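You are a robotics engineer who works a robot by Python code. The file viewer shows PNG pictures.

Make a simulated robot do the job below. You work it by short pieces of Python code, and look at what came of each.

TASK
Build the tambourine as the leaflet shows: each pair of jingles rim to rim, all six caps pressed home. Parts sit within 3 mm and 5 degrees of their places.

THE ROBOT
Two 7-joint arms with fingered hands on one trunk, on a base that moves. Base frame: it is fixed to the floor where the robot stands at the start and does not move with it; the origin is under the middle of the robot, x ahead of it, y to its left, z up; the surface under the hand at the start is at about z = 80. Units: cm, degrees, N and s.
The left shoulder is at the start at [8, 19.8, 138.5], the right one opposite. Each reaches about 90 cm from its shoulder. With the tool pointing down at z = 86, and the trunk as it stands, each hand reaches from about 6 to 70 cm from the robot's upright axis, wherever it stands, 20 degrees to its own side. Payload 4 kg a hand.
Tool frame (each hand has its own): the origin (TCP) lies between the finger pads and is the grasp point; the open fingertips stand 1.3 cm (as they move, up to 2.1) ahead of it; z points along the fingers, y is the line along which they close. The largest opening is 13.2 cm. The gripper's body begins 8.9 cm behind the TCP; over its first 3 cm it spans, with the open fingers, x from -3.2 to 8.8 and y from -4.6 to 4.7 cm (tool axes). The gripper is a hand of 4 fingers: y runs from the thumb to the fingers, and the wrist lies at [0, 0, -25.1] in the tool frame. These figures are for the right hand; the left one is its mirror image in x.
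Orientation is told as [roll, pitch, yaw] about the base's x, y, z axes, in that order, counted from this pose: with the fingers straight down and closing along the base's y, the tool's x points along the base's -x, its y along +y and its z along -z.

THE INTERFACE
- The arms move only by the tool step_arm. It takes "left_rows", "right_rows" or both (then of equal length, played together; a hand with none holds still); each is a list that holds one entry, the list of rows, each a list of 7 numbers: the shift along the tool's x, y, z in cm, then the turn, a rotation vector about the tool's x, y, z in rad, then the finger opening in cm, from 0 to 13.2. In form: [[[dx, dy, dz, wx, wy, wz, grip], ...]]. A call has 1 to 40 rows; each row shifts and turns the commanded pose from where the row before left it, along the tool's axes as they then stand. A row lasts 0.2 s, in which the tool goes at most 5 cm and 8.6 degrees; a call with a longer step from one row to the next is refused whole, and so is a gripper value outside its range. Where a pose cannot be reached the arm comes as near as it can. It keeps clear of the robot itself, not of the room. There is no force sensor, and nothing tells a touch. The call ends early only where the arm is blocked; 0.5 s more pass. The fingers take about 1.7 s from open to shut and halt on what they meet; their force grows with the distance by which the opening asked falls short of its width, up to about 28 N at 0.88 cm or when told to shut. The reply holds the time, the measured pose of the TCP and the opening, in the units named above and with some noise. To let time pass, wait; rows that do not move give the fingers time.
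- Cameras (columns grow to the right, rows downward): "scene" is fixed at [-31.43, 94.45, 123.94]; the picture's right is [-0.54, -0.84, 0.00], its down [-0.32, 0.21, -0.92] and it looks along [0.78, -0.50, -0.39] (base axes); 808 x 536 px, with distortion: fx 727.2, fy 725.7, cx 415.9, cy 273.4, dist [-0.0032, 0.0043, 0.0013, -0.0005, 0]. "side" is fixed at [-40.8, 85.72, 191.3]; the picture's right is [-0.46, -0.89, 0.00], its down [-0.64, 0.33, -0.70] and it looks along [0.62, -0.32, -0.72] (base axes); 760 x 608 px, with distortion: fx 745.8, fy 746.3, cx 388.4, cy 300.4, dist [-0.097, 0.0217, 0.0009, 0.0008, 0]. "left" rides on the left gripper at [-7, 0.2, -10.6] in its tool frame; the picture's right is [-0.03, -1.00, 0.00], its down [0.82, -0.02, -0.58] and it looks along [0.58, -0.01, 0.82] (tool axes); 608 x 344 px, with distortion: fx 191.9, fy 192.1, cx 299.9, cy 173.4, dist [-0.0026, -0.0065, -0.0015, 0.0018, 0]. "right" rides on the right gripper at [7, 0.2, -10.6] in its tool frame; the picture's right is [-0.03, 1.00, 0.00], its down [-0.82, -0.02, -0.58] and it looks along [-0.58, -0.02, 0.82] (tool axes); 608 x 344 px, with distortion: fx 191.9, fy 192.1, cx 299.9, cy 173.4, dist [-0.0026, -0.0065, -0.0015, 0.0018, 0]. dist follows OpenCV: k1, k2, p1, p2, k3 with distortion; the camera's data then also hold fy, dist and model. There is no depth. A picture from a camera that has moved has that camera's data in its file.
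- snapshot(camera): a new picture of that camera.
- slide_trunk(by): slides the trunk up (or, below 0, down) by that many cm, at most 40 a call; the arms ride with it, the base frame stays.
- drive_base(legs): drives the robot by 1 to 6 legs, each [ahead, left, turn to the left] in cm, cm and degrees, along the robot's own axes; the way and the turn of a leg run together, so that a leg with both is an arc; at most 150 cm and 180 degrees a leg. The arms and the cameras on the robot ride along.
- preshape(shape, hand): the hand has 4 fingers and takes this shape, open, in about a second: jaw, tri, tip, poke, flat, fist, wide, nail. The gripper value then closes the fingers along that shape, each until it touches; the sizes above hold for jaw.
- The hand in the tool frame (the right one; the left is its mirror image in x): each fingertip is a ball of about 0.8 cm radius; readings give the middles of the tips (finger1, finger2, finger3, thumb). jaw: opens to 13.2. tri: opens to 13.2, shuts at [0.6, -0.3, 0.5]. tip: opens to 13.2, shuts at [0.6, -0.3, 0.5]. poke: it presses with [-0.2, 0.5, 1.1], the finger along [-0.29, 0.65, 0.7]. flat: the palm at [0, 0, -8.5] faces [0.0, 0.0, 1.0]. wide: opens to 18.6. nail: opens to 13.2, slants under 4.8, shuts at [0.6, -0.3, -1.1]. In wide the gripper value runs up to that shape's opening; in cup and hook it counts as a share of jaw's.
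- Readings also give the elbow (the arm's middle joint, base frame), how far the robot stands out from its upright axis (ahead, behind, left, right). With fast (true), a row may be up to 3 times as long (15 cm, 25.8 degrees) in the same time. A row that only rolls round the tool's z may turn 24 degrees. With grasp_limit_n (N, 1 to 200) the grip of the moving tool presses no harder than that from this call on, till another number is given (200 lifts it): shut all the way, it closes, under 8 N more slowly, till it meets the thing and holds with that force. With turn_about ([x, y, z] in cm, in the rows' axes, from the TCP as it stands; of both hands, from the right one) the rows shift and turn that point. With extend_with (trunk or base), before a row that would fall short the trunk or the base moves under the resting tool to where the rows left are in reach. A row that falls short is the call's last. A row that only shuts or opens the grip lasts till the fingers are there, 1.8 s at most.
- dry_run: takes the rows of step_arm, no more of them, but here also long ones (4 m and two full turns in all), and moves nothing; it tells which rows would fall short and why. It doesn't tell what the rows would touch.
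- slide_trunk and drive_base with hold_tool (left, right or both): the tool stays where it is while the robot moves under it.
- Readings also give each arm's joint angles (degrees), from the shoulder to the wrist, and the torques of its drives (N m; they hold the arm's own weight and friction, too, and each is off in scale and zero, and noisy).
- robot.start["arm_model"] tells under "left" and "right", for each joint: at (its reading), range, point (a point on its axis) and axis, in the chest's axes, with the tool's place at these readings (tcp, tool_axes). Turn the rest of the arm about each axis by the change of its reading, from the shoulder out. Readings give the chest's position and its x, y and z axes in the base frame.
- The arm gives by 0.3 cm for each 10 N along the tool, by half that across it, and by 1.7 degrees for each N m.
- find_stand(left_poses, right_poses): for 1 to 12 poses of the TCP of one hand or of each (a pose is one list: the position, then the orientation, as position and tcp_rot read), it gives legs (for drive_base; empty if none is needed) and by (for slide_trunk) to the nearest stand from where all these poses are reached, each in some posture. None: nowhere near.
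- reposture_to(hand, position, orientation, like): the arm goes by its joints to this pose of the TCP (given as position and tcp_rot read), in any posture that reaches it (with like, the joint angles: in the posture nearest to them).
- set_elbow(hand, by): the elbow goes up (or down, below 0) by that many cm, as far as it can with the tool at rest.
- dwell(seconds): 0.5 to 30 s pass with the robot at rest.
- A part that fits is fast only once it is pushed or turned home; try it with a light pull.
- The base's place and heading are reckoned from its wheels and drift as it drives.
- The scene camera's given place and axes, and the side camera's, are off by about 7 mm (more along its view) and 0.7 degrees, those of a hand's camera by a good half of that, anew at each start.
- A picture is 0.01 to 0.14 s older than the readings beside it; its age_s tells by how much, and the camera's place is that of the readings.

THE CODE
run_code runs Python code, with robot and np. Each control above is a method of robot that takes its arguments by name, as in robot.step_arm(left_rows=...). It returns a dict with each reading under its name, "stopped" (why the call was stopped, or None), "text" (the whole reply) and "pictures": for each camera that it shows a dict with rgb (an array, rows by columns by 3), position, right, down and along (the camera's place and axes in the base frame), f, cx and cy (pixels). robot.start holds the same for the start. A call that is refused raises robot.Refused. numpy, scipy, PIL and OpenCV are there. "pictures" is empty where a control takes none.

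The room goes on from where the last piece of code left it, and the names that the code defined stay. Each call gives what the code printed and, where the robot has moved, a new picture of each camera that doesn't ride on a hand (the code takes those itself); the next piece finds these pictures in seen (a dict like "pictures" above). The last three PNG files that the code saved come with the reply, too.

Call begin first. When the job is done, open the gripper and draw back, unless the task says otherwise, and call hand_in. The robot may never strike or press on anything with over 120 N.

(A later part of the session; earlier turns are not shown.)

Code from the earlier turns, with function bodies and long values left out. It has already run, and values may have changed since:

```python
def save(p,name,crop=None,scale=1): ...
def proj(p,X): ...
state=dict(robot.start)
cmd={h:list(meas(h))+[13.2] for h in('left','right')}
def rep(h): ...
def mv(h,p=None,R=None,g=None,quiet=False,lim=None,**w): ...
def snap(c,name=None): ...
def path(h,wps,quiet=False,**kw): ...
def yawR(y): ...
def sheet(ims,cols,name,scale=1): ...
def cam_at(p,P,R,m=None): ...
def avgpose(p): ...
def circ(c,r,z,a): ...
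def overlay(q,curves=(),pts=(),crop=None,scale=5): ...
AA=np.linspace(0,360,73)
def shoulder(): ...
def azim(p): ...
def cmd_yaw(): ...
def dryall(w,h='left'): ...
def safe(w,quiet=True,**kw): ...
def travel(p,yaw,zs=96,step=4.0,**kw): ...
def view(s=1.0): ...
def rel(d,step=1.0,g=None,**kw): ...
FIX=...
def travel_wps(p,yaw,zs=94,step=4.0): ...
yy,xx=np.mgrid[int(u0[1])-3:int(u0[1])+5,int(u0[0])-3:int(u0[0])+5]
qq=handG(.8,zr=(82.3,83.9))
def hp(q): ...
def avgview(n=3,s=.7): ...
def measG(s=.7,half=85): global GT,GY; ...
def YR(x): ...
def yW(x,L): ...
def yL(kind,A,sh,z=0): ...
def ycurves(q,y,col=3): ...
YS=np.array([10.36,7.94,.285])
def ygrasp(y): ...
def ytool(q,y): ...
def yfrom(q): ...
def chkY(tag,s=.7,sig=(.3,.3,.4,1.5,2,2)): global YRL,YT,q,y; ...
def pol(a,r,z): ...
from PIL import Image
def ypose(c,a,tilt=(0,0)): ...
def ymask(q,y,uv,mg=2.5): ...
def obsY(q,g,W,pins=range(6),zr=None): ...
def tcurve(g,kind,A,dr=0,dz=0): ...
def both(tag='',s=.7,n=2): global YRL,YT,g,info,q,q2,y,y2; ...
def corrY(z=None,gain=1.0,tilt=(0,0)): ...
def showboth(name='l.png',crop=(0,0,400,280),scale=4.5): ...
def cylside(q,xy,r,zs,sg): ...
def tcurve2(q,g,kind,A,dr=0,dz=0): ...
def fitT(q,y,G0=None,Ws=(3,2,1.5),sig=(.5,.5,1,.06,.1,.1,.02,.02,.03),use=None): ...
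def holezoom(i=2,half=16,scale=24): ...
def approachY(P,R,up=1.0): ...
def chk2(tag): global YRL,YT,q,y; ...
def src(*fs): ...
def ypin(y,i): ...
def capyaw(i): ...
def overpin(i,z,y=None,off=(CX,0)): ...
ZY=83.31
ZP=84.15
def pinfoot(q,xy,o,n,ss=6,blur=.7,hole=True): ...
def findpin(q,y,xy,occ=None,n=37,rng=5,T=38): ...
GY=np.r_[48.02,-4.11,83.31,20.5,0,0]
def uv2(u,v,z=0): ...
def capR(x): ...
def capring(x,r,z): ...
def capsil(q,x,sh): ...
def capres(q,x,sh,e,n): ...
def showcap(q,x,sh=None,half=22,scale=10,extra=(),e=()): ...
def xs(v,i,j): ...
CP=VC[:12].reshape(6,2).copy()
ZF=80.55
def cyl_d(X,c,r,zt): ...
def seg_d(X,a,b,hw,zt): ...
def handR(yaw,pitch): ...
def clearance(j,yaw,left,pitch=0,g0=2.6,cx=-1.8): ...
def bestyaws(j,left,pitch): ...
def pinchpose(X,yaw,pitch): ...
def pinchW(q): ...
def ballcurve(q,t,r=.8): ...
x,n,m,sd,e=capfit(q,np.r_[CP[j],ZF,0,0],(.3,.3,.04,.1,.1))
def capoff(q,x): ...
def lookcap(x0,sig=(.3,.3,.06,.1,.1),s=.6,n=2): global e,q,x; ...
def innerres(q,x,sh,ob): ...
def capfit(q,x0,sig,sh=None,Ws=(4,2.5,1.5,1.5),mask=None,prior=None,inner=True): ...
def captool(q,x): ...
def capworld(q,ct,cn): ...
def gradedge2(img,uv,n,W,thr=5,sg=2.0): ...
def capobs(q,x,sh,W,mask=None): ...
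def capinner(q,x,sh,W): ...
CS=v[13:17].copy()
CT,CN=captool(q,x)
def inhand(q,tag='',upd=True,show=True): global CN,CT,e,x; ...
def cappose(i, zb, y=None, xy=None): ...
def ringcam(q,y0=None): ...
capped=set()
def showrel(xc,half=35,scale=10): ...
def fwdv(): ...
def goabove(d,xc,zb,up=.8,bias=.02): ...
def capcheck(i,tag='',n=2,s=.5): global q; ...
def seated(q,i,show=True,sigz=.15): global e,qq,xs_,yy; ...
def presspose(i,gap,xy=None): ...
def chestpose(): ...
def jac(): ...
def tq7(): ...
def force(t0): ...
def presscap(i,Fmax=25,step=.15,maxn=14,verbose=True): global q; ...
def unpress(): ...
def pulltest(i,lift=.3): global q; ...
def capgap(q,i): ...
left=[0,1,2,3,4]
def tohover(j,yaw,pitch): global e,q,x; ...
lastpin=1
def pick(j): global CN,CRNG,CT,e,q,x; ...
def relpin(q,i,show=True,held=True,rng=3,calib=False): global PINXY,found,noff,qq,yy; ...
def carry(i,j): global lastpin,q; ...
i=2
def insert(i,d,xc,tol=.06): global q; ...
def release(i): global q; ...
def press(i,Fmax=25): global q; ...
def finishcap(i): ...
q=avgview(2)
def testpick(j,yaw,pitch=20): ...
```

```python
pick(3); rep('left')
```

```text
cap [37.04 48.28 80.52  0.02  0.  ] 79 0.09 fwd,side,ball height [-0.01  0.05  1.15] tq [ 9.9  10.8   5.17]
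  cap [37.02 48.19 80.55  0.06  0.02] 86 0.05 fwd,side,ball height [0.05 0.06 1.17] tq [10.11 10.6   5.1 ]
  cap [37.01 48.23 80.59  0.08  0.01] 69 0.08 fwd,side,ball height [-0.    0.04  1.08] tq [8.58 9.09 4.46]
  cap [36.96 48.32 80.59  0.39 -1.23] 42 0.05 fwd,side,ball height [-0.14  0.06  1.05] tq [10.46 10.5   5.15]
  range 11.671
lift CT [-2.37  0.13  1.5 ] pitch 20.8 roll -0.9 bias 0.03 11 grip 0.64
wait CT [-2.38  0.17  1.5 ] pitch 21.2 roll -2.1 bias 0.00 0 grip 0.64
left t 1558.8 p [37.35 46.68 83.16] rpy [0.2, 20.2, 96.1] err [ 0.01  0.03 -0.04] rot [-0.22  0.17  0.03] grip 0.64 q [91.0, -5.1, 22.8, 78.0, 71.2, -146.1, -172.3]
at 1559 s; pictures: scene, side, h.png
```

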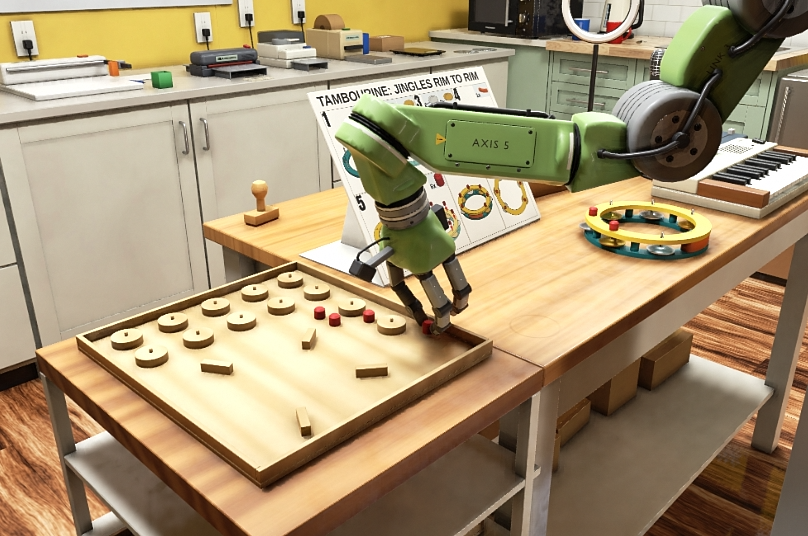

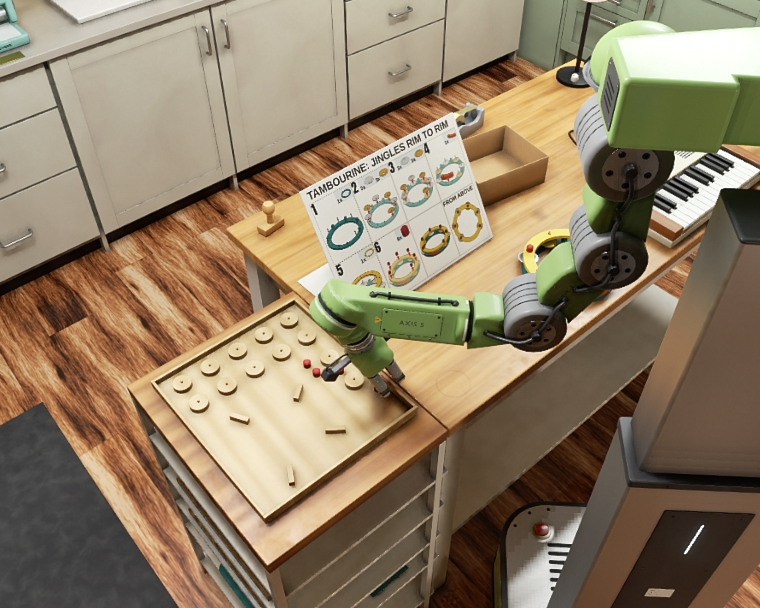

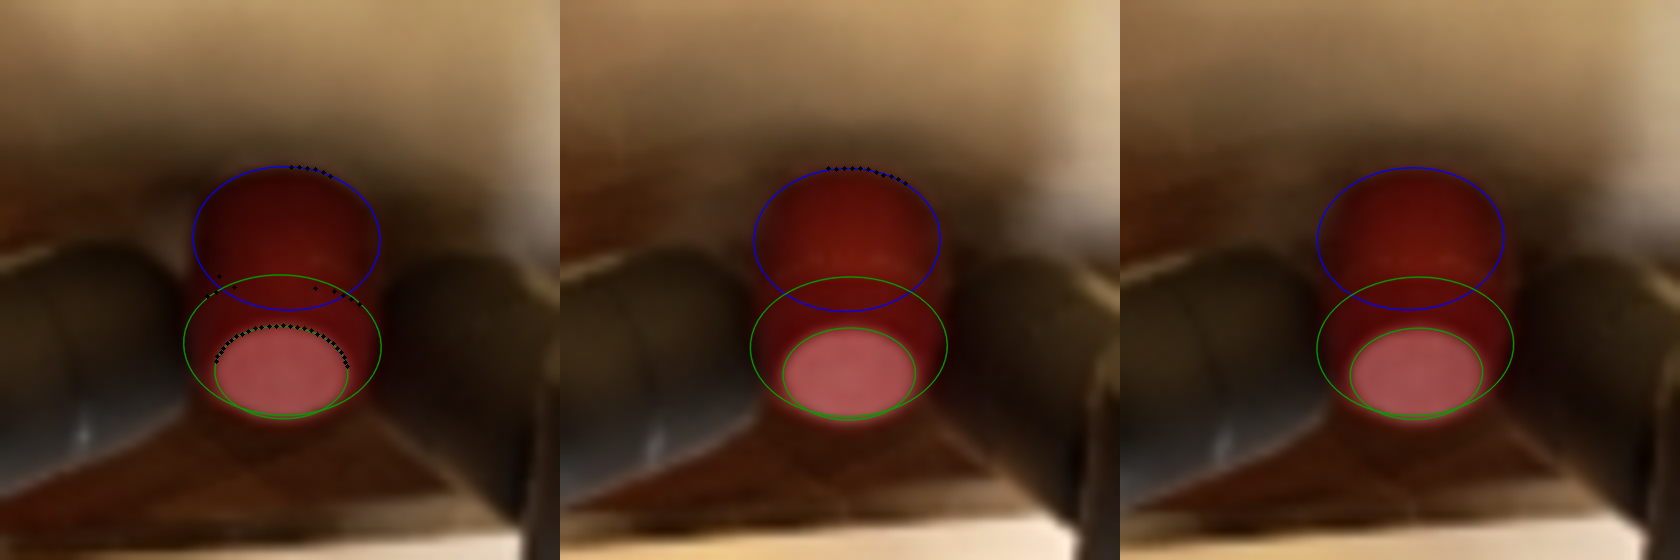

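```python
CRNG=11.74; rel([0,0,1.0],.5); rel([0,0,1.5],.8); q=avgview(2); inhand(q,'up'); inhand(q,'up'); rep('left')
xx,n,m,sd,e_=capfit(q,x,(.3,.3,.3,6,6)); print('free range',np.linalg.norm(xx[:3]+capR(xx)@[0,0,1.05]-q['position']).round(3),capoff(q,x)[0]); save(showcap(q,x,half=35,scale=10,e=e),'h.png')
```

```text
up CT [-2.33  0.13  1.53] pitch 19.3 roll -0.7 bias -0.15 26 grip 0.64
up CT [-2.32  0.13  1.53] pitch 19.1 roll -0.6 bias -0.17 26 grip 0.64
left t 1561.2 p [37.25 46.52 85.57] rpy [0.2, 20.2, 96.1] err [-0.09 -0.13 -0.13] rot [-0.22  0.17  0.03] grip 0.64 q [91.0, -8.5, 29.9, 77.0, 76.5, -152.2, -166.6]
free range 11.789 [-0.09  0.11  1.13]
at 1561 s; pictures: scene, side, h.png
```

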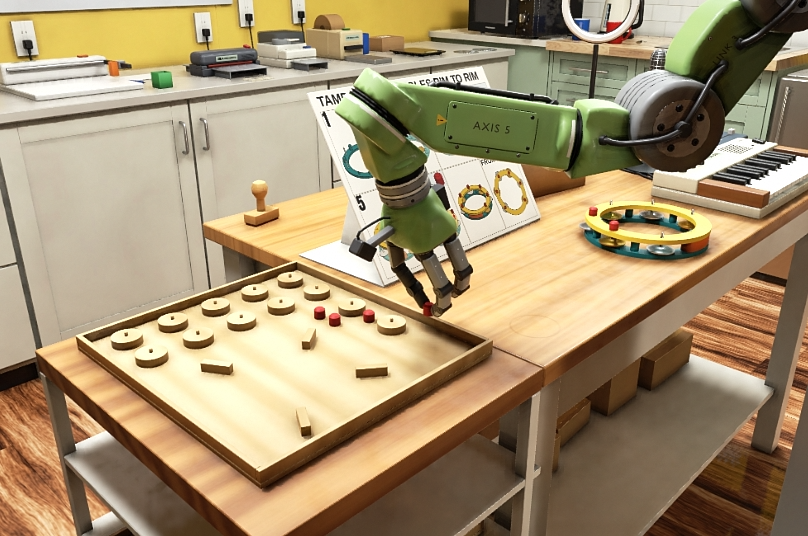

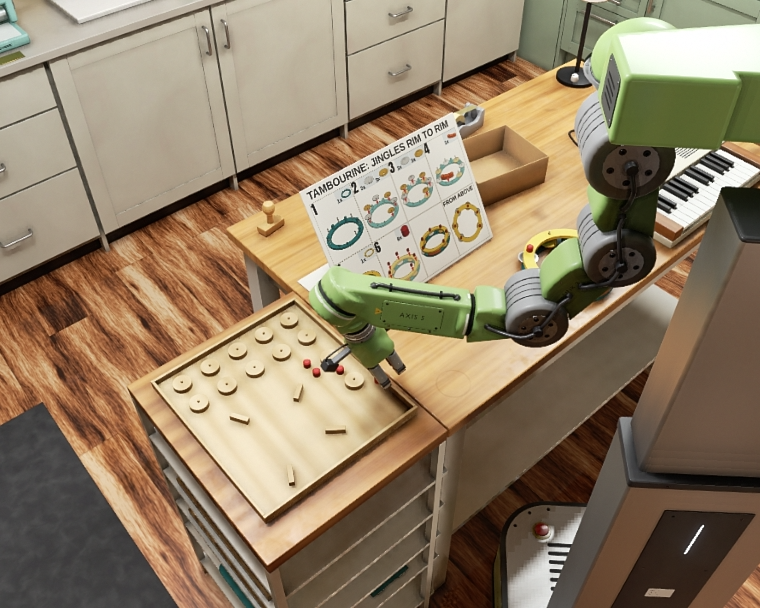

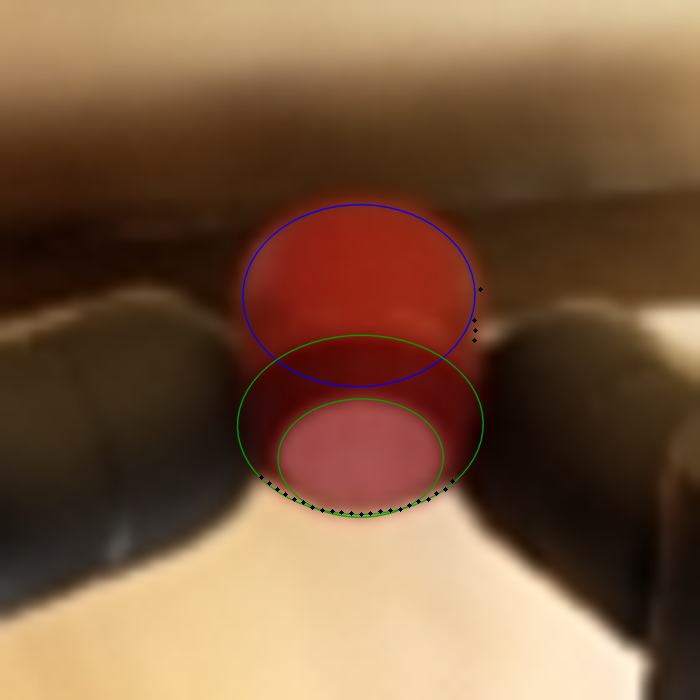

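```python
def carry(i,j,yaw0=None,lifted=False):
    global q,lastpin
    yaw=cmd_yaw() if yaw0 is None else yaw0
    if not lifted: rel([0,0,2],.6)
    P,R=cmd['left'][:2]; wr=P+R@np.array([0,0,-25.1]); mid=np.r_[(wr[:2]+P[:2])/2,P[2]+6]; r=np.linalg.norm(mid[:2]-shoulder())
    if r<36: mid[:2]=shoulder()+(mid[:2]-shoulder())*36/r
    safe([dict(p=P+[0,0,1.5],step=1),dict(p=mid,R=yawR(yaw),step=2,ang=5)]); q=view(.5); inhand(q,'up'); rep('left')
    if j in left: left.remove(j)
    travel(np.r_[GY[:2]+(ypin(GY,i)[:2]-GY[:2])*.4,94],capyaw(i),step=3); q=view(.5); inhand(q,'there'); P,R=cappose(i,85.6); lastpin=i
    safe([dict(p=P+[0,0,3],R=R,step=2,ang=5),dict(p=P,step=.8)]); q=avgview(3); inhand(q,'over'); d,xc=relpin(q,i,calib=True); rep('left')
    sheet([showrel(xc),overlay(q,[],crop=(150,0,450,200),scale=3.2)],2,'h.png'); return d,xc
print(cmd_yaw()); i=4; d,xc=carry(i,3,yaw0=-230,lifted=True)
```

```text
-264.0
up CT [-2.37  0.12  1.52] pitch 21.1 roll -0.8 bias -0.04 65 grip 0.54
left t 1564.0 p [37.76 52.29 91.68] rpy [0.3, -0.1, 130.0] err [-0.13 -0.09 -0.02] rot [-0.12  0.29  0.  ] grip 0.54 q [86.7, -13.6, 38.1, 86.6, 57.8, -145.1, -137.9]
there CT [-2.35  0.12  1.53] pitch 19.8 roll -0.2 bias 0.26 54 grip 0.69
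over CT [-2.4   0.1   1.53] pitch 21.3 roll -0.8 bias 0.12 65 grip 0.66
  pin-cap fwd 0.033 side 0.383  bottom z 85.49 tilt [0.7 1.5] ring [48.18 -4.18] 20.53 dz -0.02 res {3: '-0.00,0.02', 4: '-0.00,0.00', 5: '0.01,-0.04'} v -0.04,0.01 tq [13.54 13.14  5.72]
left t 1575.0 p [ 54.81 -12.79  87.75] rpy [0.0, 19.8, 125.8] err [ 0.15  0.02 -0.08] rot [-0.09  0.12  0.15] grip 0.66 q [-10.2, -2.9, 40.1, 58.9, 31.7, -91.5, -76.2]
at 1575 s; pictures: scene, side, h.png
```

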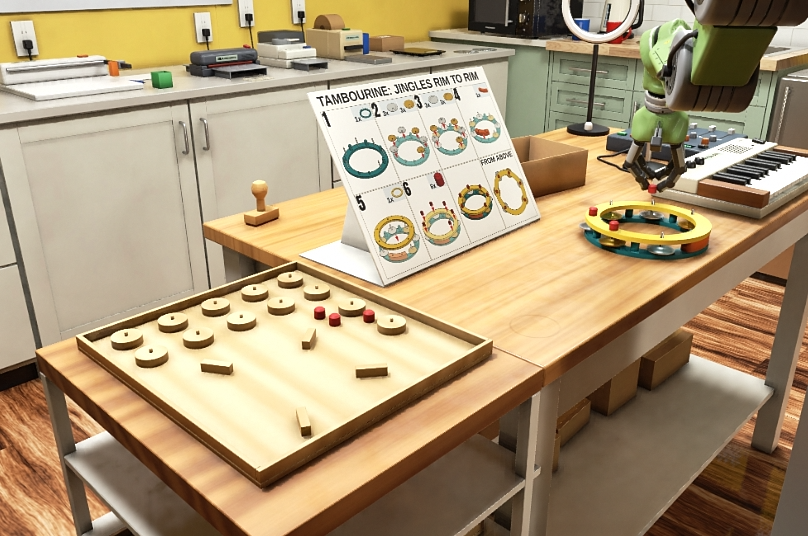

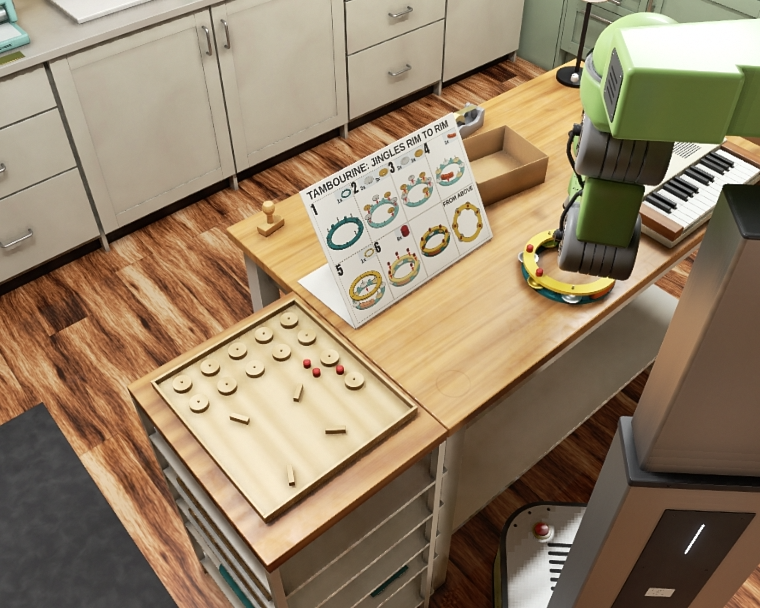

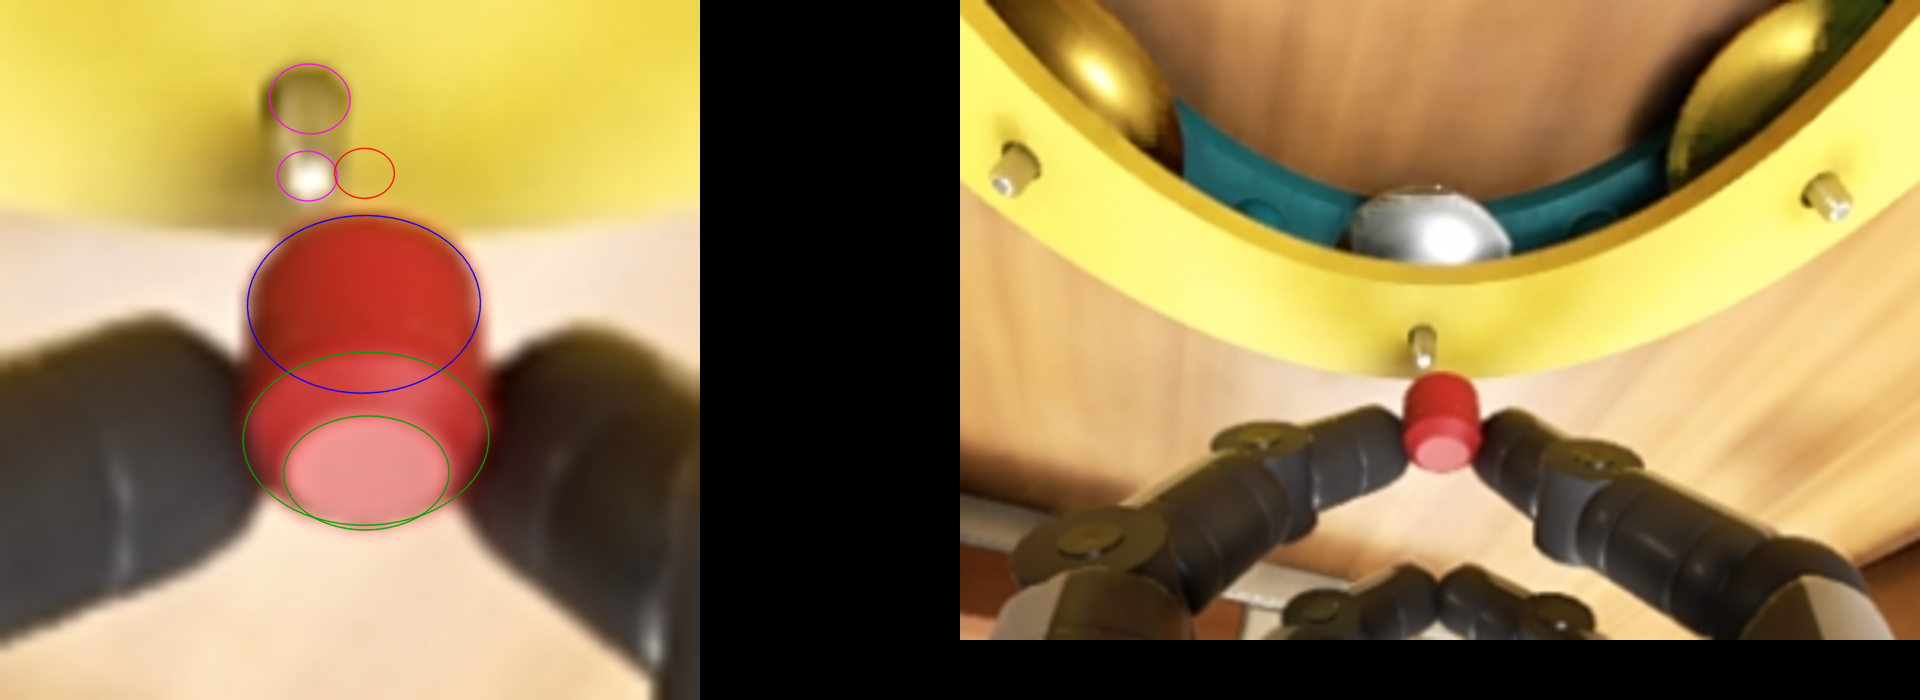

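```python
ok,d,xc=insert(i,d,xc)
```

```text
a CT [-2.39  0.1   1.53] pitch 21.0 roll -0.7 bias 0.18 54 grip 0.66
  pin-cap fwd 0.022 side -0.036  bottom z 84.56 tilt [0.5 1.3] ring [48.2  -4.15] 20.52 dz -0.03 res {3: '-0.01,-0.01', 5: '0.01,-0.02'} v -0.04,0.01 tq [13.27 13.15  5.69]
d0 CT [-2.39  0.1   1.54] pitch 20.6 roll 0.2 bias 0.23 48 grip 0.65
  pin-cap fwd 0.018 side -0.077  bottom z 84.12 tilt [0.6 0.3] ring [48.2  -4.19] 20.55 dz 0.03 res {3: '-0.01,-0.01', 5: '0.01,-0.01'} v -0.04,0.00 tq [13.31 13.04  5.74]
d1 CT [-2.35  0.08  1.55] pitch 18.0 roll 1.2 bias 0.19 53 grip 0.65
  pin-cap fwd -0.046 side -0.046  bottom z 83.94 tilt [-0.8 -2. ] ring [48.23 -4.2 ] 20.55 dz 0.02 res {3: '-0.01,-0.00', 5: '0.01,-0.02'} v -0.04,0.01 tq [13.   12.68  5.49]
d2 CT [-2.32 -0.    1.7 ] pitch 3.3 roll 5.1 bias 0.20 56 grip 0.56
  pin-cap fwd -0.202 side 0.038  bottom z 83.54 tilt [-10.4 -13.8] ring [48.12 -4.08] 20.42 dz -0.00 res {3: '-0.01,-0.01', 5: '0.01,-0.02'} v -0.05,-0.00 tq [12.98 12.83  5.55]
inserted True
at 1581 s; pictures: scene, side, h.png
```

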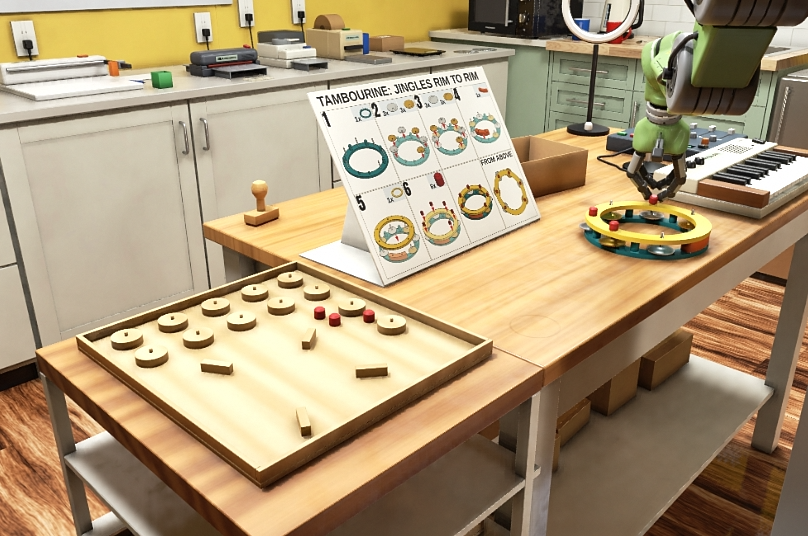

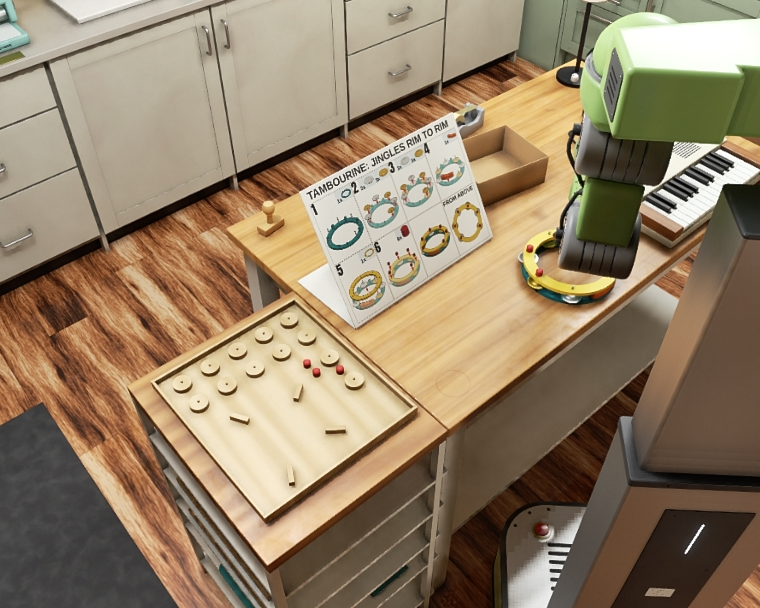

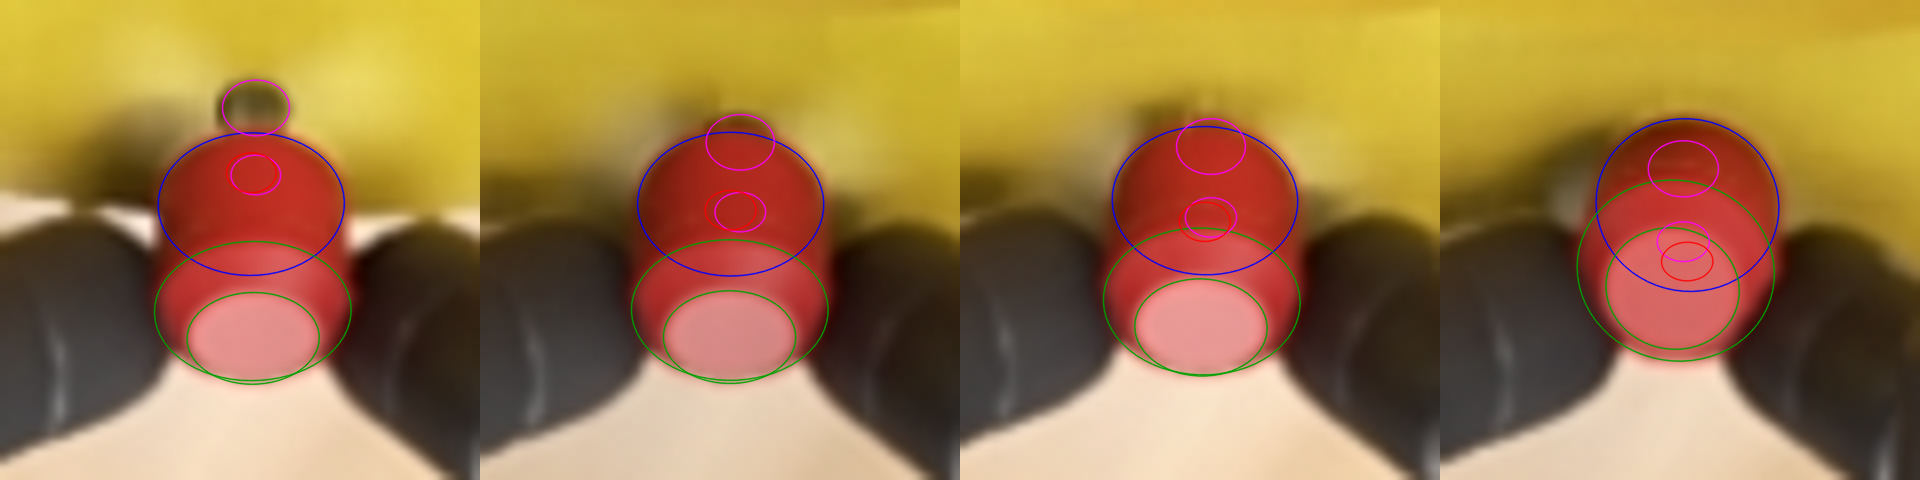

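```python
q_old=q; q=snap('left'); q['base']=avgpose(q); q=cam_at(q,*q['base']); qq,yy,inf=ringcam(q)
x0=capworld(qq,CT,CN); x0[:3]+=-(x0[:3]-qq['position'])/11.7*.3
xx,n,m,sd,e_=capfit(qq,x0,(.5,.5,.5,10,10),Ws=(4,3,2.5,1.5,1.5)); pin=ypin(yy,4) if False else np.r_[ypin(np.r_[yy[:2],ZY,20.5,0,0],4)[:2],ZP]
fw=fwdv(); sdv=np.r_[cmd['left'][1][:2,1],0]; nn=capR(xx)[:,2]
print('cap',xx,n,m,sd,'range',np.linalg.norm(xx[:3]+nn*1.05-qq['position']).round(2))
print('pin tip rel. cap bottom (fwd,side,up)',np.array([(pin-xx[:3])@a for a in(fw,sdv,[0,0,1])]).round(2),'axis',np.degrees([nn@fw,nn@sdv]).round(1))
print('pinch rel. cap bottom',np.array([(pinchW(qq)-xx[:3])@a for a in(fw,sdv,[0,0,1])]).round(2),'in cap frame',((pinchW(qq)-xx[:3])@capR(xx)).round(2),q['tips'])
sc=seen['scene']; u=proj(FIX['scene'],pin)[0].astype(int)
sheet([showcap(qq,xx,half=35,scale=10,e=e_,extra=[(circ(pin[:2],.2,ZP,AA),3)]),overlay(qq,[],crop=(265,100,335,170),scale=10),np.array(Image.fromarray(sc['rgb']).crop((u[0]-25,u[1]-30,u[0]+25,u[1]+20)).resize((700,700),Image.BICUBIC))],2,'h.png')
```

```text
cap [ 53.49 -11.56  83.67 -10.32 -13.62] 102 0.09925646099291896 [0.01 0.02 0.03 0.3  0.3 ] range 11.57
pin tip rel. cap bottom (fwd,side,up) [-0.04  0.02  0.48] axis [-16.1   5. ]
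pinch rel. cap bottom [0.15 0.01 1.17] in cap frame [ 0.34 -0.33  1.08] [[-1.84  1.19  0.45]
 [ 1.76  0.59  0.45]
 [ 1.79 -0.48  0.39]
 [-1.82 -1.02  0.4 ]]
at 1581 s; pictures: h.png
```

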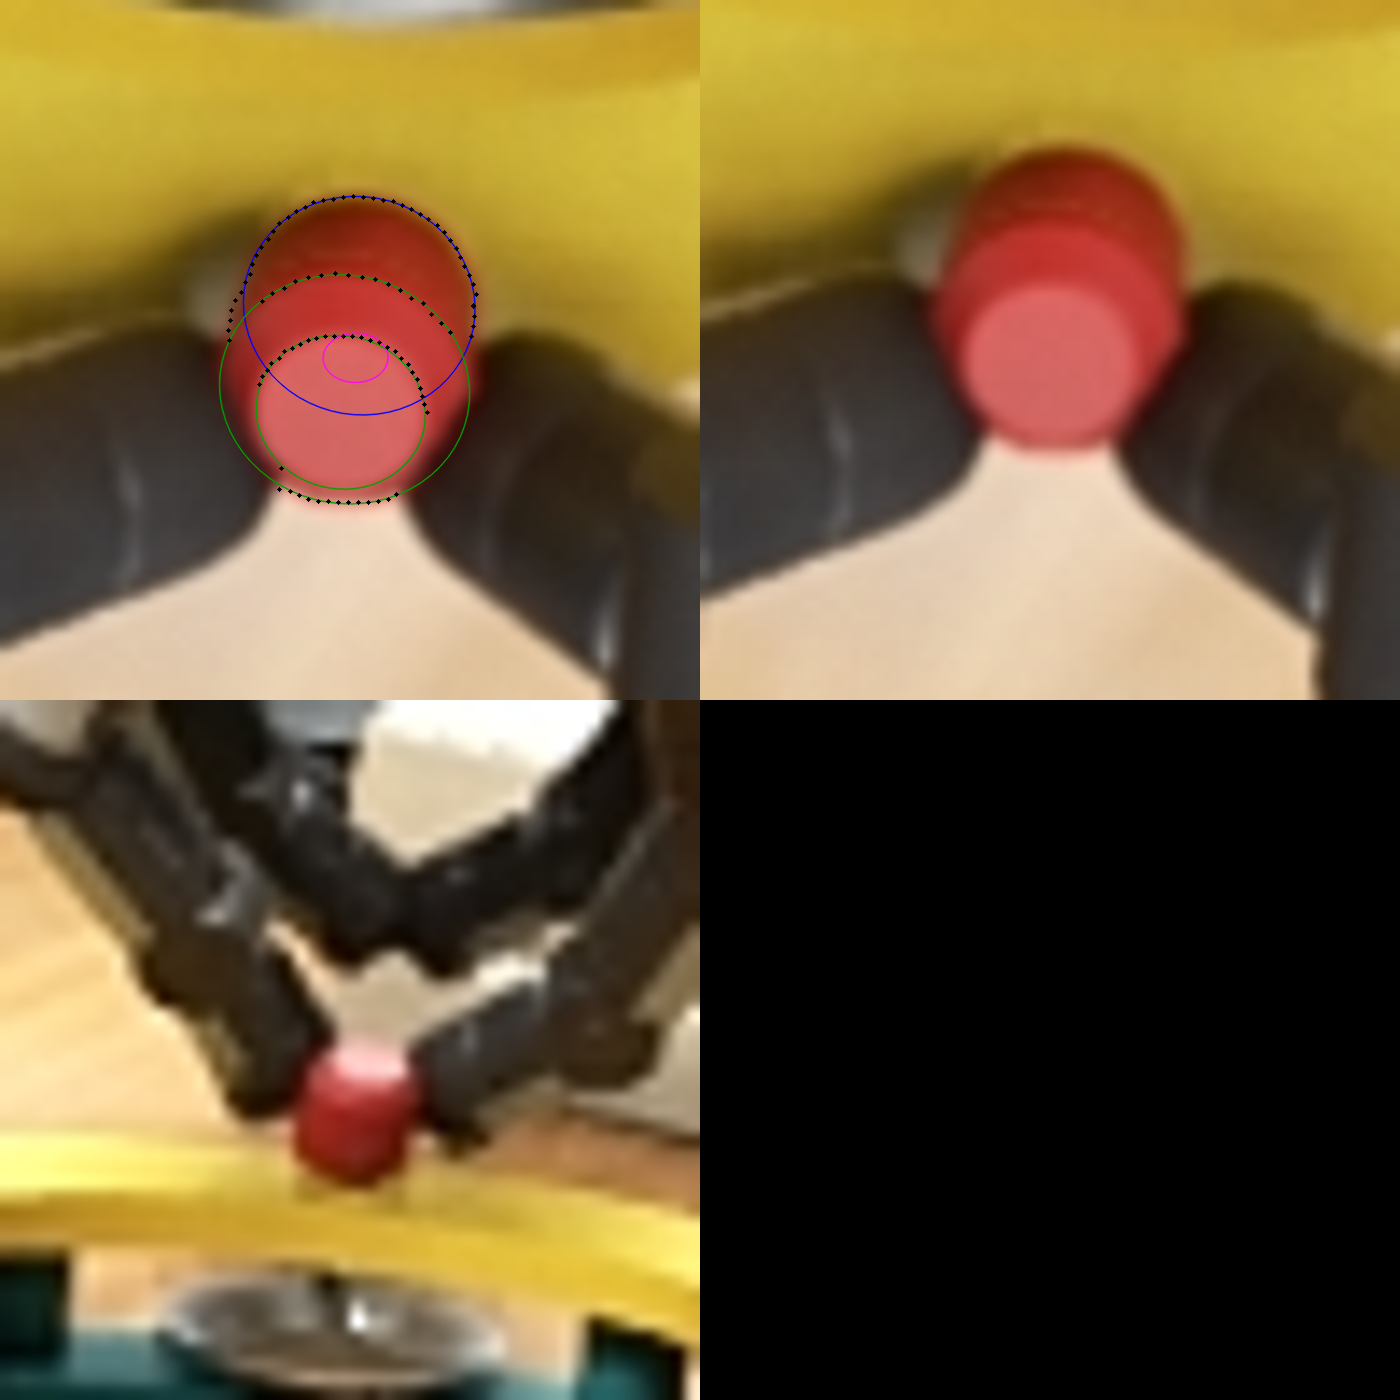

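```python
sq=dict(FIX['scene']); sq['rgb']=sc['rgb']; dq=q['base'][0]-qq['base'][0]
cl=lambda P:np.r_[P,P[:1]]
def capc(xx,col): return [(cl(capring(xx,CS[0],0)),col),(cl(capring(xx,CS[0]-CS[2],CS[1])),col)]
yw=np.r_[yy[:2],ZY,20.5,0,0,YS]; ringc=[(yW(yw,yL('o',AA,YS)),3),(yW(yw,yL('i',AA,YS)),3)]
oth=sum([capc(np.r_[ypin(yw,k)[:2],ZY,0,0],2) for k in(1,2)],[])
sheet([overlay(sq,capc(xx,1)+ringc+oth,crop=(575,180,685,240),scale=14),overlay(sq,[],crop=(575,180,685,240),scale=14)],1,'h.png')
```

```text
at 1581 s; pictures: h.png
```

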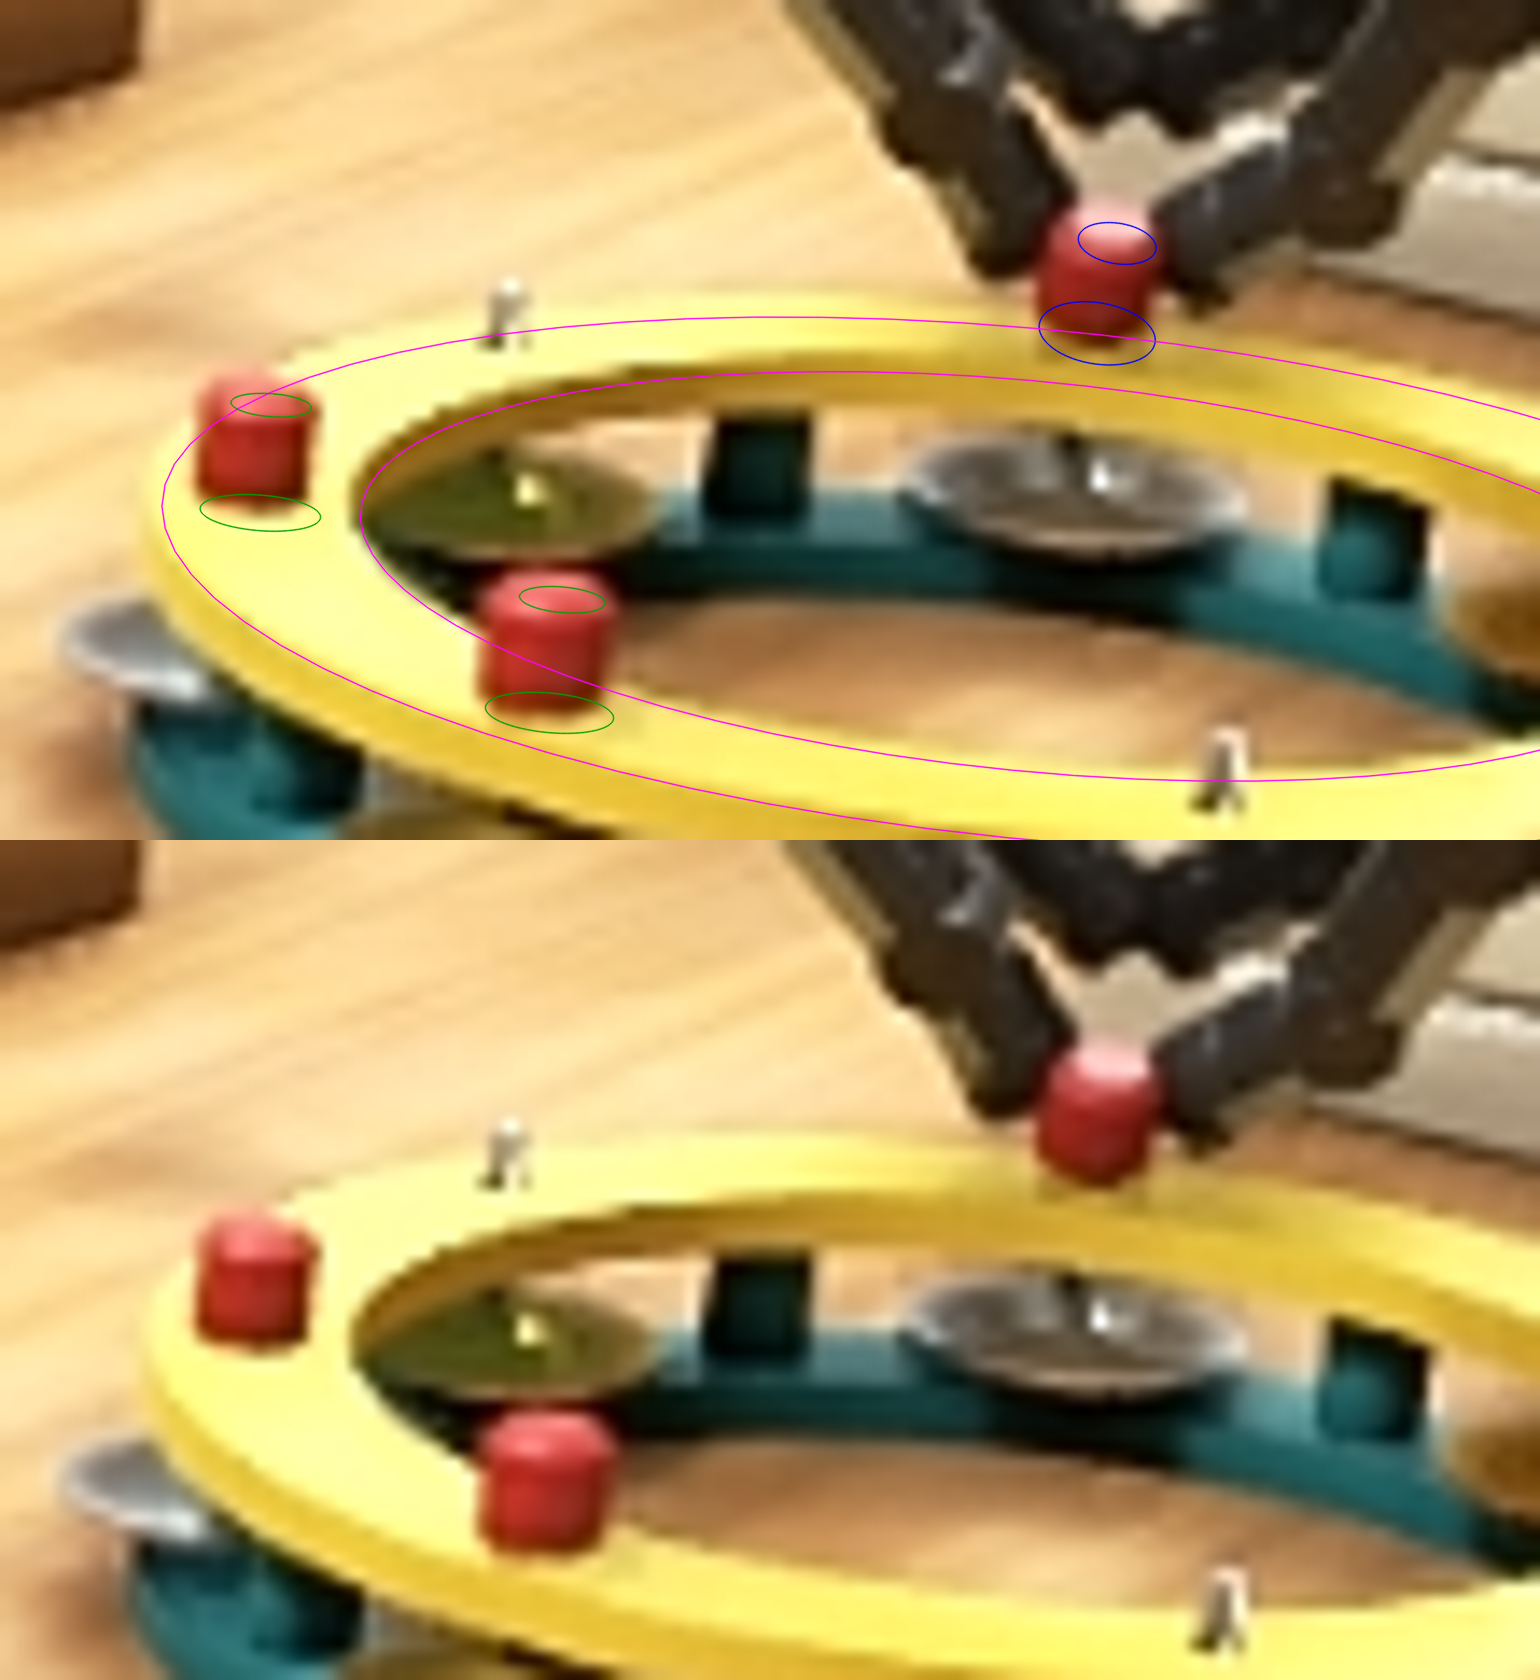

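```python
path('left',[dict(g=1.0,n=3),dict(g=1.6,n=3),dict(g=2.2,n=3),dict(g=3.0,n=2)],quiet=True)
q=avgview(2); qq,yy,inf=ringcam(q)
res=[capfit(qq,x0_,(.3,.3,.3,10,10),Ws=(4,3,2.5,1.5,1.5)) for x0_ in(xx,np.r_[pin[:2],ZY,0,0])]
for r in res: print(r[:3])
r=max(res,key=lambda r:r[1]); sheet([showcap(qq,r[0],half=35,scale=10,e=r[4]),overlay(qq,[],crop=(265,100,335,170),scale=10)],2,'h.png')
```

```text
(array([ 53.42, -11.49,  83.34,   1.2 ,   0.43]), 135, 0.08214384529907193)
(array([ 53.42, -11.49,  83.34,   1.18,   0.54]), 135, 0.07328213780414217)
at 1585 s; pictures: scene, side, h.png
```

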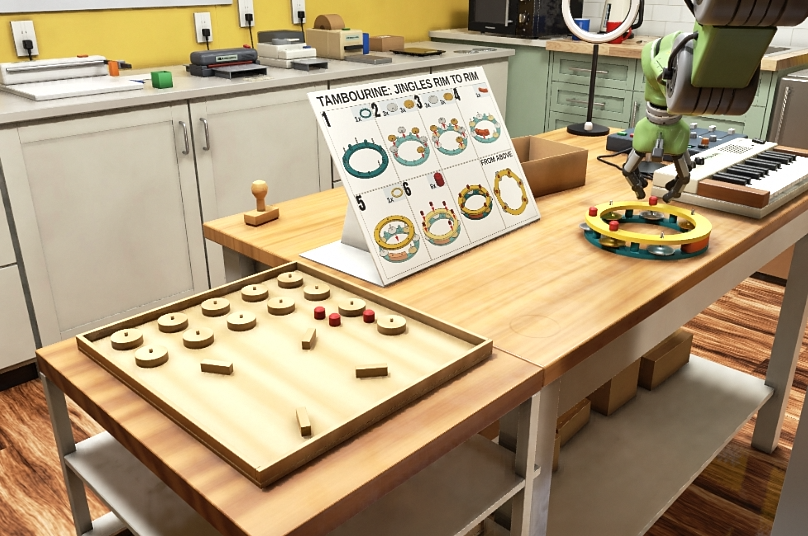

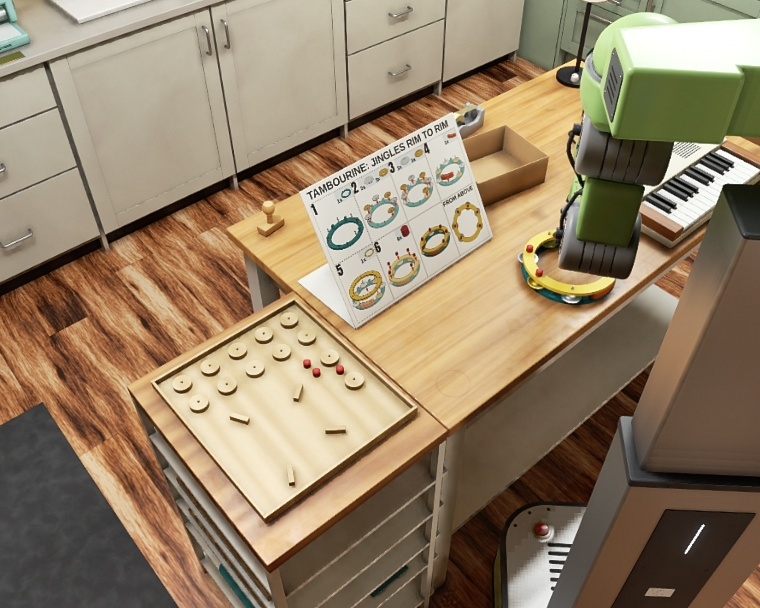

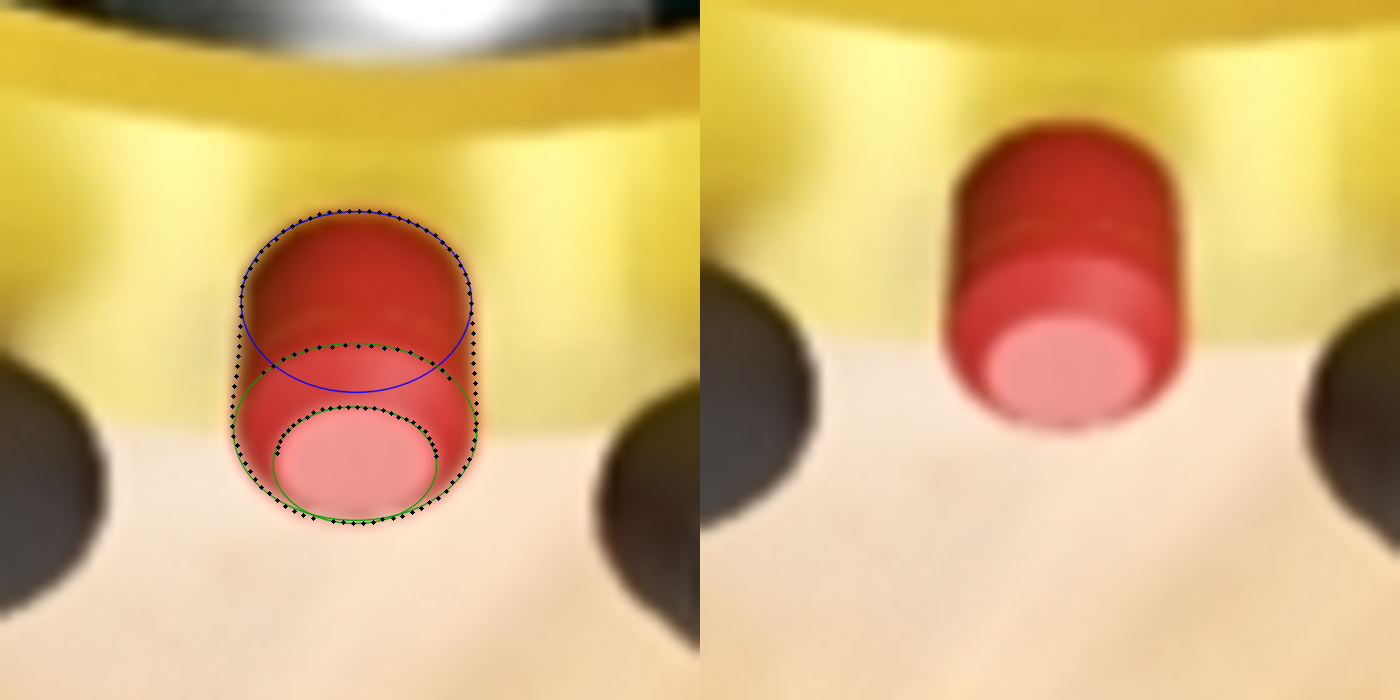

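```python
GY[:2]=yy[:2]; GY[3]=20.55; print(state['chest position']); finishcap(4)
```

```text
[0.7, 9.61, 139.82]
  cap 4 bottom [ 53.44 -11.47  83.33] tilt [0.4 0.2] n 131 a 20.62 ring [48.1  -4.02] dz -0.04
  cap 4 bottom [ 53.54 -11.56  83.31] tilt [0.9 0.4] n 94 a 20.53 ring [48.22 -4.11] dz -0.06
  tips over cap: off [-0.05 -0.05  0.29]
   down 0.25 lag [0.26 0.08 0.  ] F [ 0.1 -0.2  1.1] tips [[-1.79, 0.75, 0.54], [-1.86, -0.26, 0.43]]
   down 0.50 lag [ 0.28 -0.01  0.17] F [-0.6  0.5  5.3] tips [[-1.79, 0.75, 0.54], [-1.82, -0.2, 0.36]]
   down 0.75 lag [ 0.25 -0.14  0.43] F [-0.6  1.8 10.3] tips [[-1.8, 0.83, 0.49], [-1.85, -0.19, 0.39]]
   down 1.00 lag [ 0.29 -0.1   0.61] F [-0.7  1.4 14.4] tips [[-1.79, 0.93, 0.53], [-1.89, 0.01, 0.23]]
   down 1.25 lag [ 0.32 -0.06  0.67] F [-0.   0.2 15.8] tips [[-1.79, 0.91, 0.45], [-1.91, 0.17, 0.24]]
   down 1.50 lag [ 0.29 -0.06  0.7 ] F [ 0.5  0.6 16.4] tips [[-1.77, 0.94, 0.59], [-1.92, 0.53, -0.02]]
   down 1.75 lag [ 0.2  -0.18  0.76] F [-3.1  1.4 18.8] tips [[-1.85, 1.12, 0.58], [-1.92, 0.64, 0.08]]
   down 2.00 lag [ 0.18 -0.32  0.78] F [-2.4 -3.4 16.6] tips [[-1.83, 1.11, 0.67], [-1.83, 0.57, -0.12]]
   down 2.25 lag [ 0.22 -0.35  0.99] F [-4.1 -2.2 20.8] tips [[-1.83, 1.11, 0.67], [-1.95, 0.74, -0.14]]
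  cap 4 bottom [ 54.16 -10.96  83.35] tilt [ 0.9 -0.3] n 131 a 23.29 ring [48.49 -3.78] dz -0.02
  hand rose 0.45; ring at the pin fell back from the hand by -0.25; ring tilt [0.24 0.11] [-1.28 -4.86] F [-2.9  2.3  1.4]
gap before/during pull 0.06 -0.127
at 1627 s; pictures: scene, side, h.png
```

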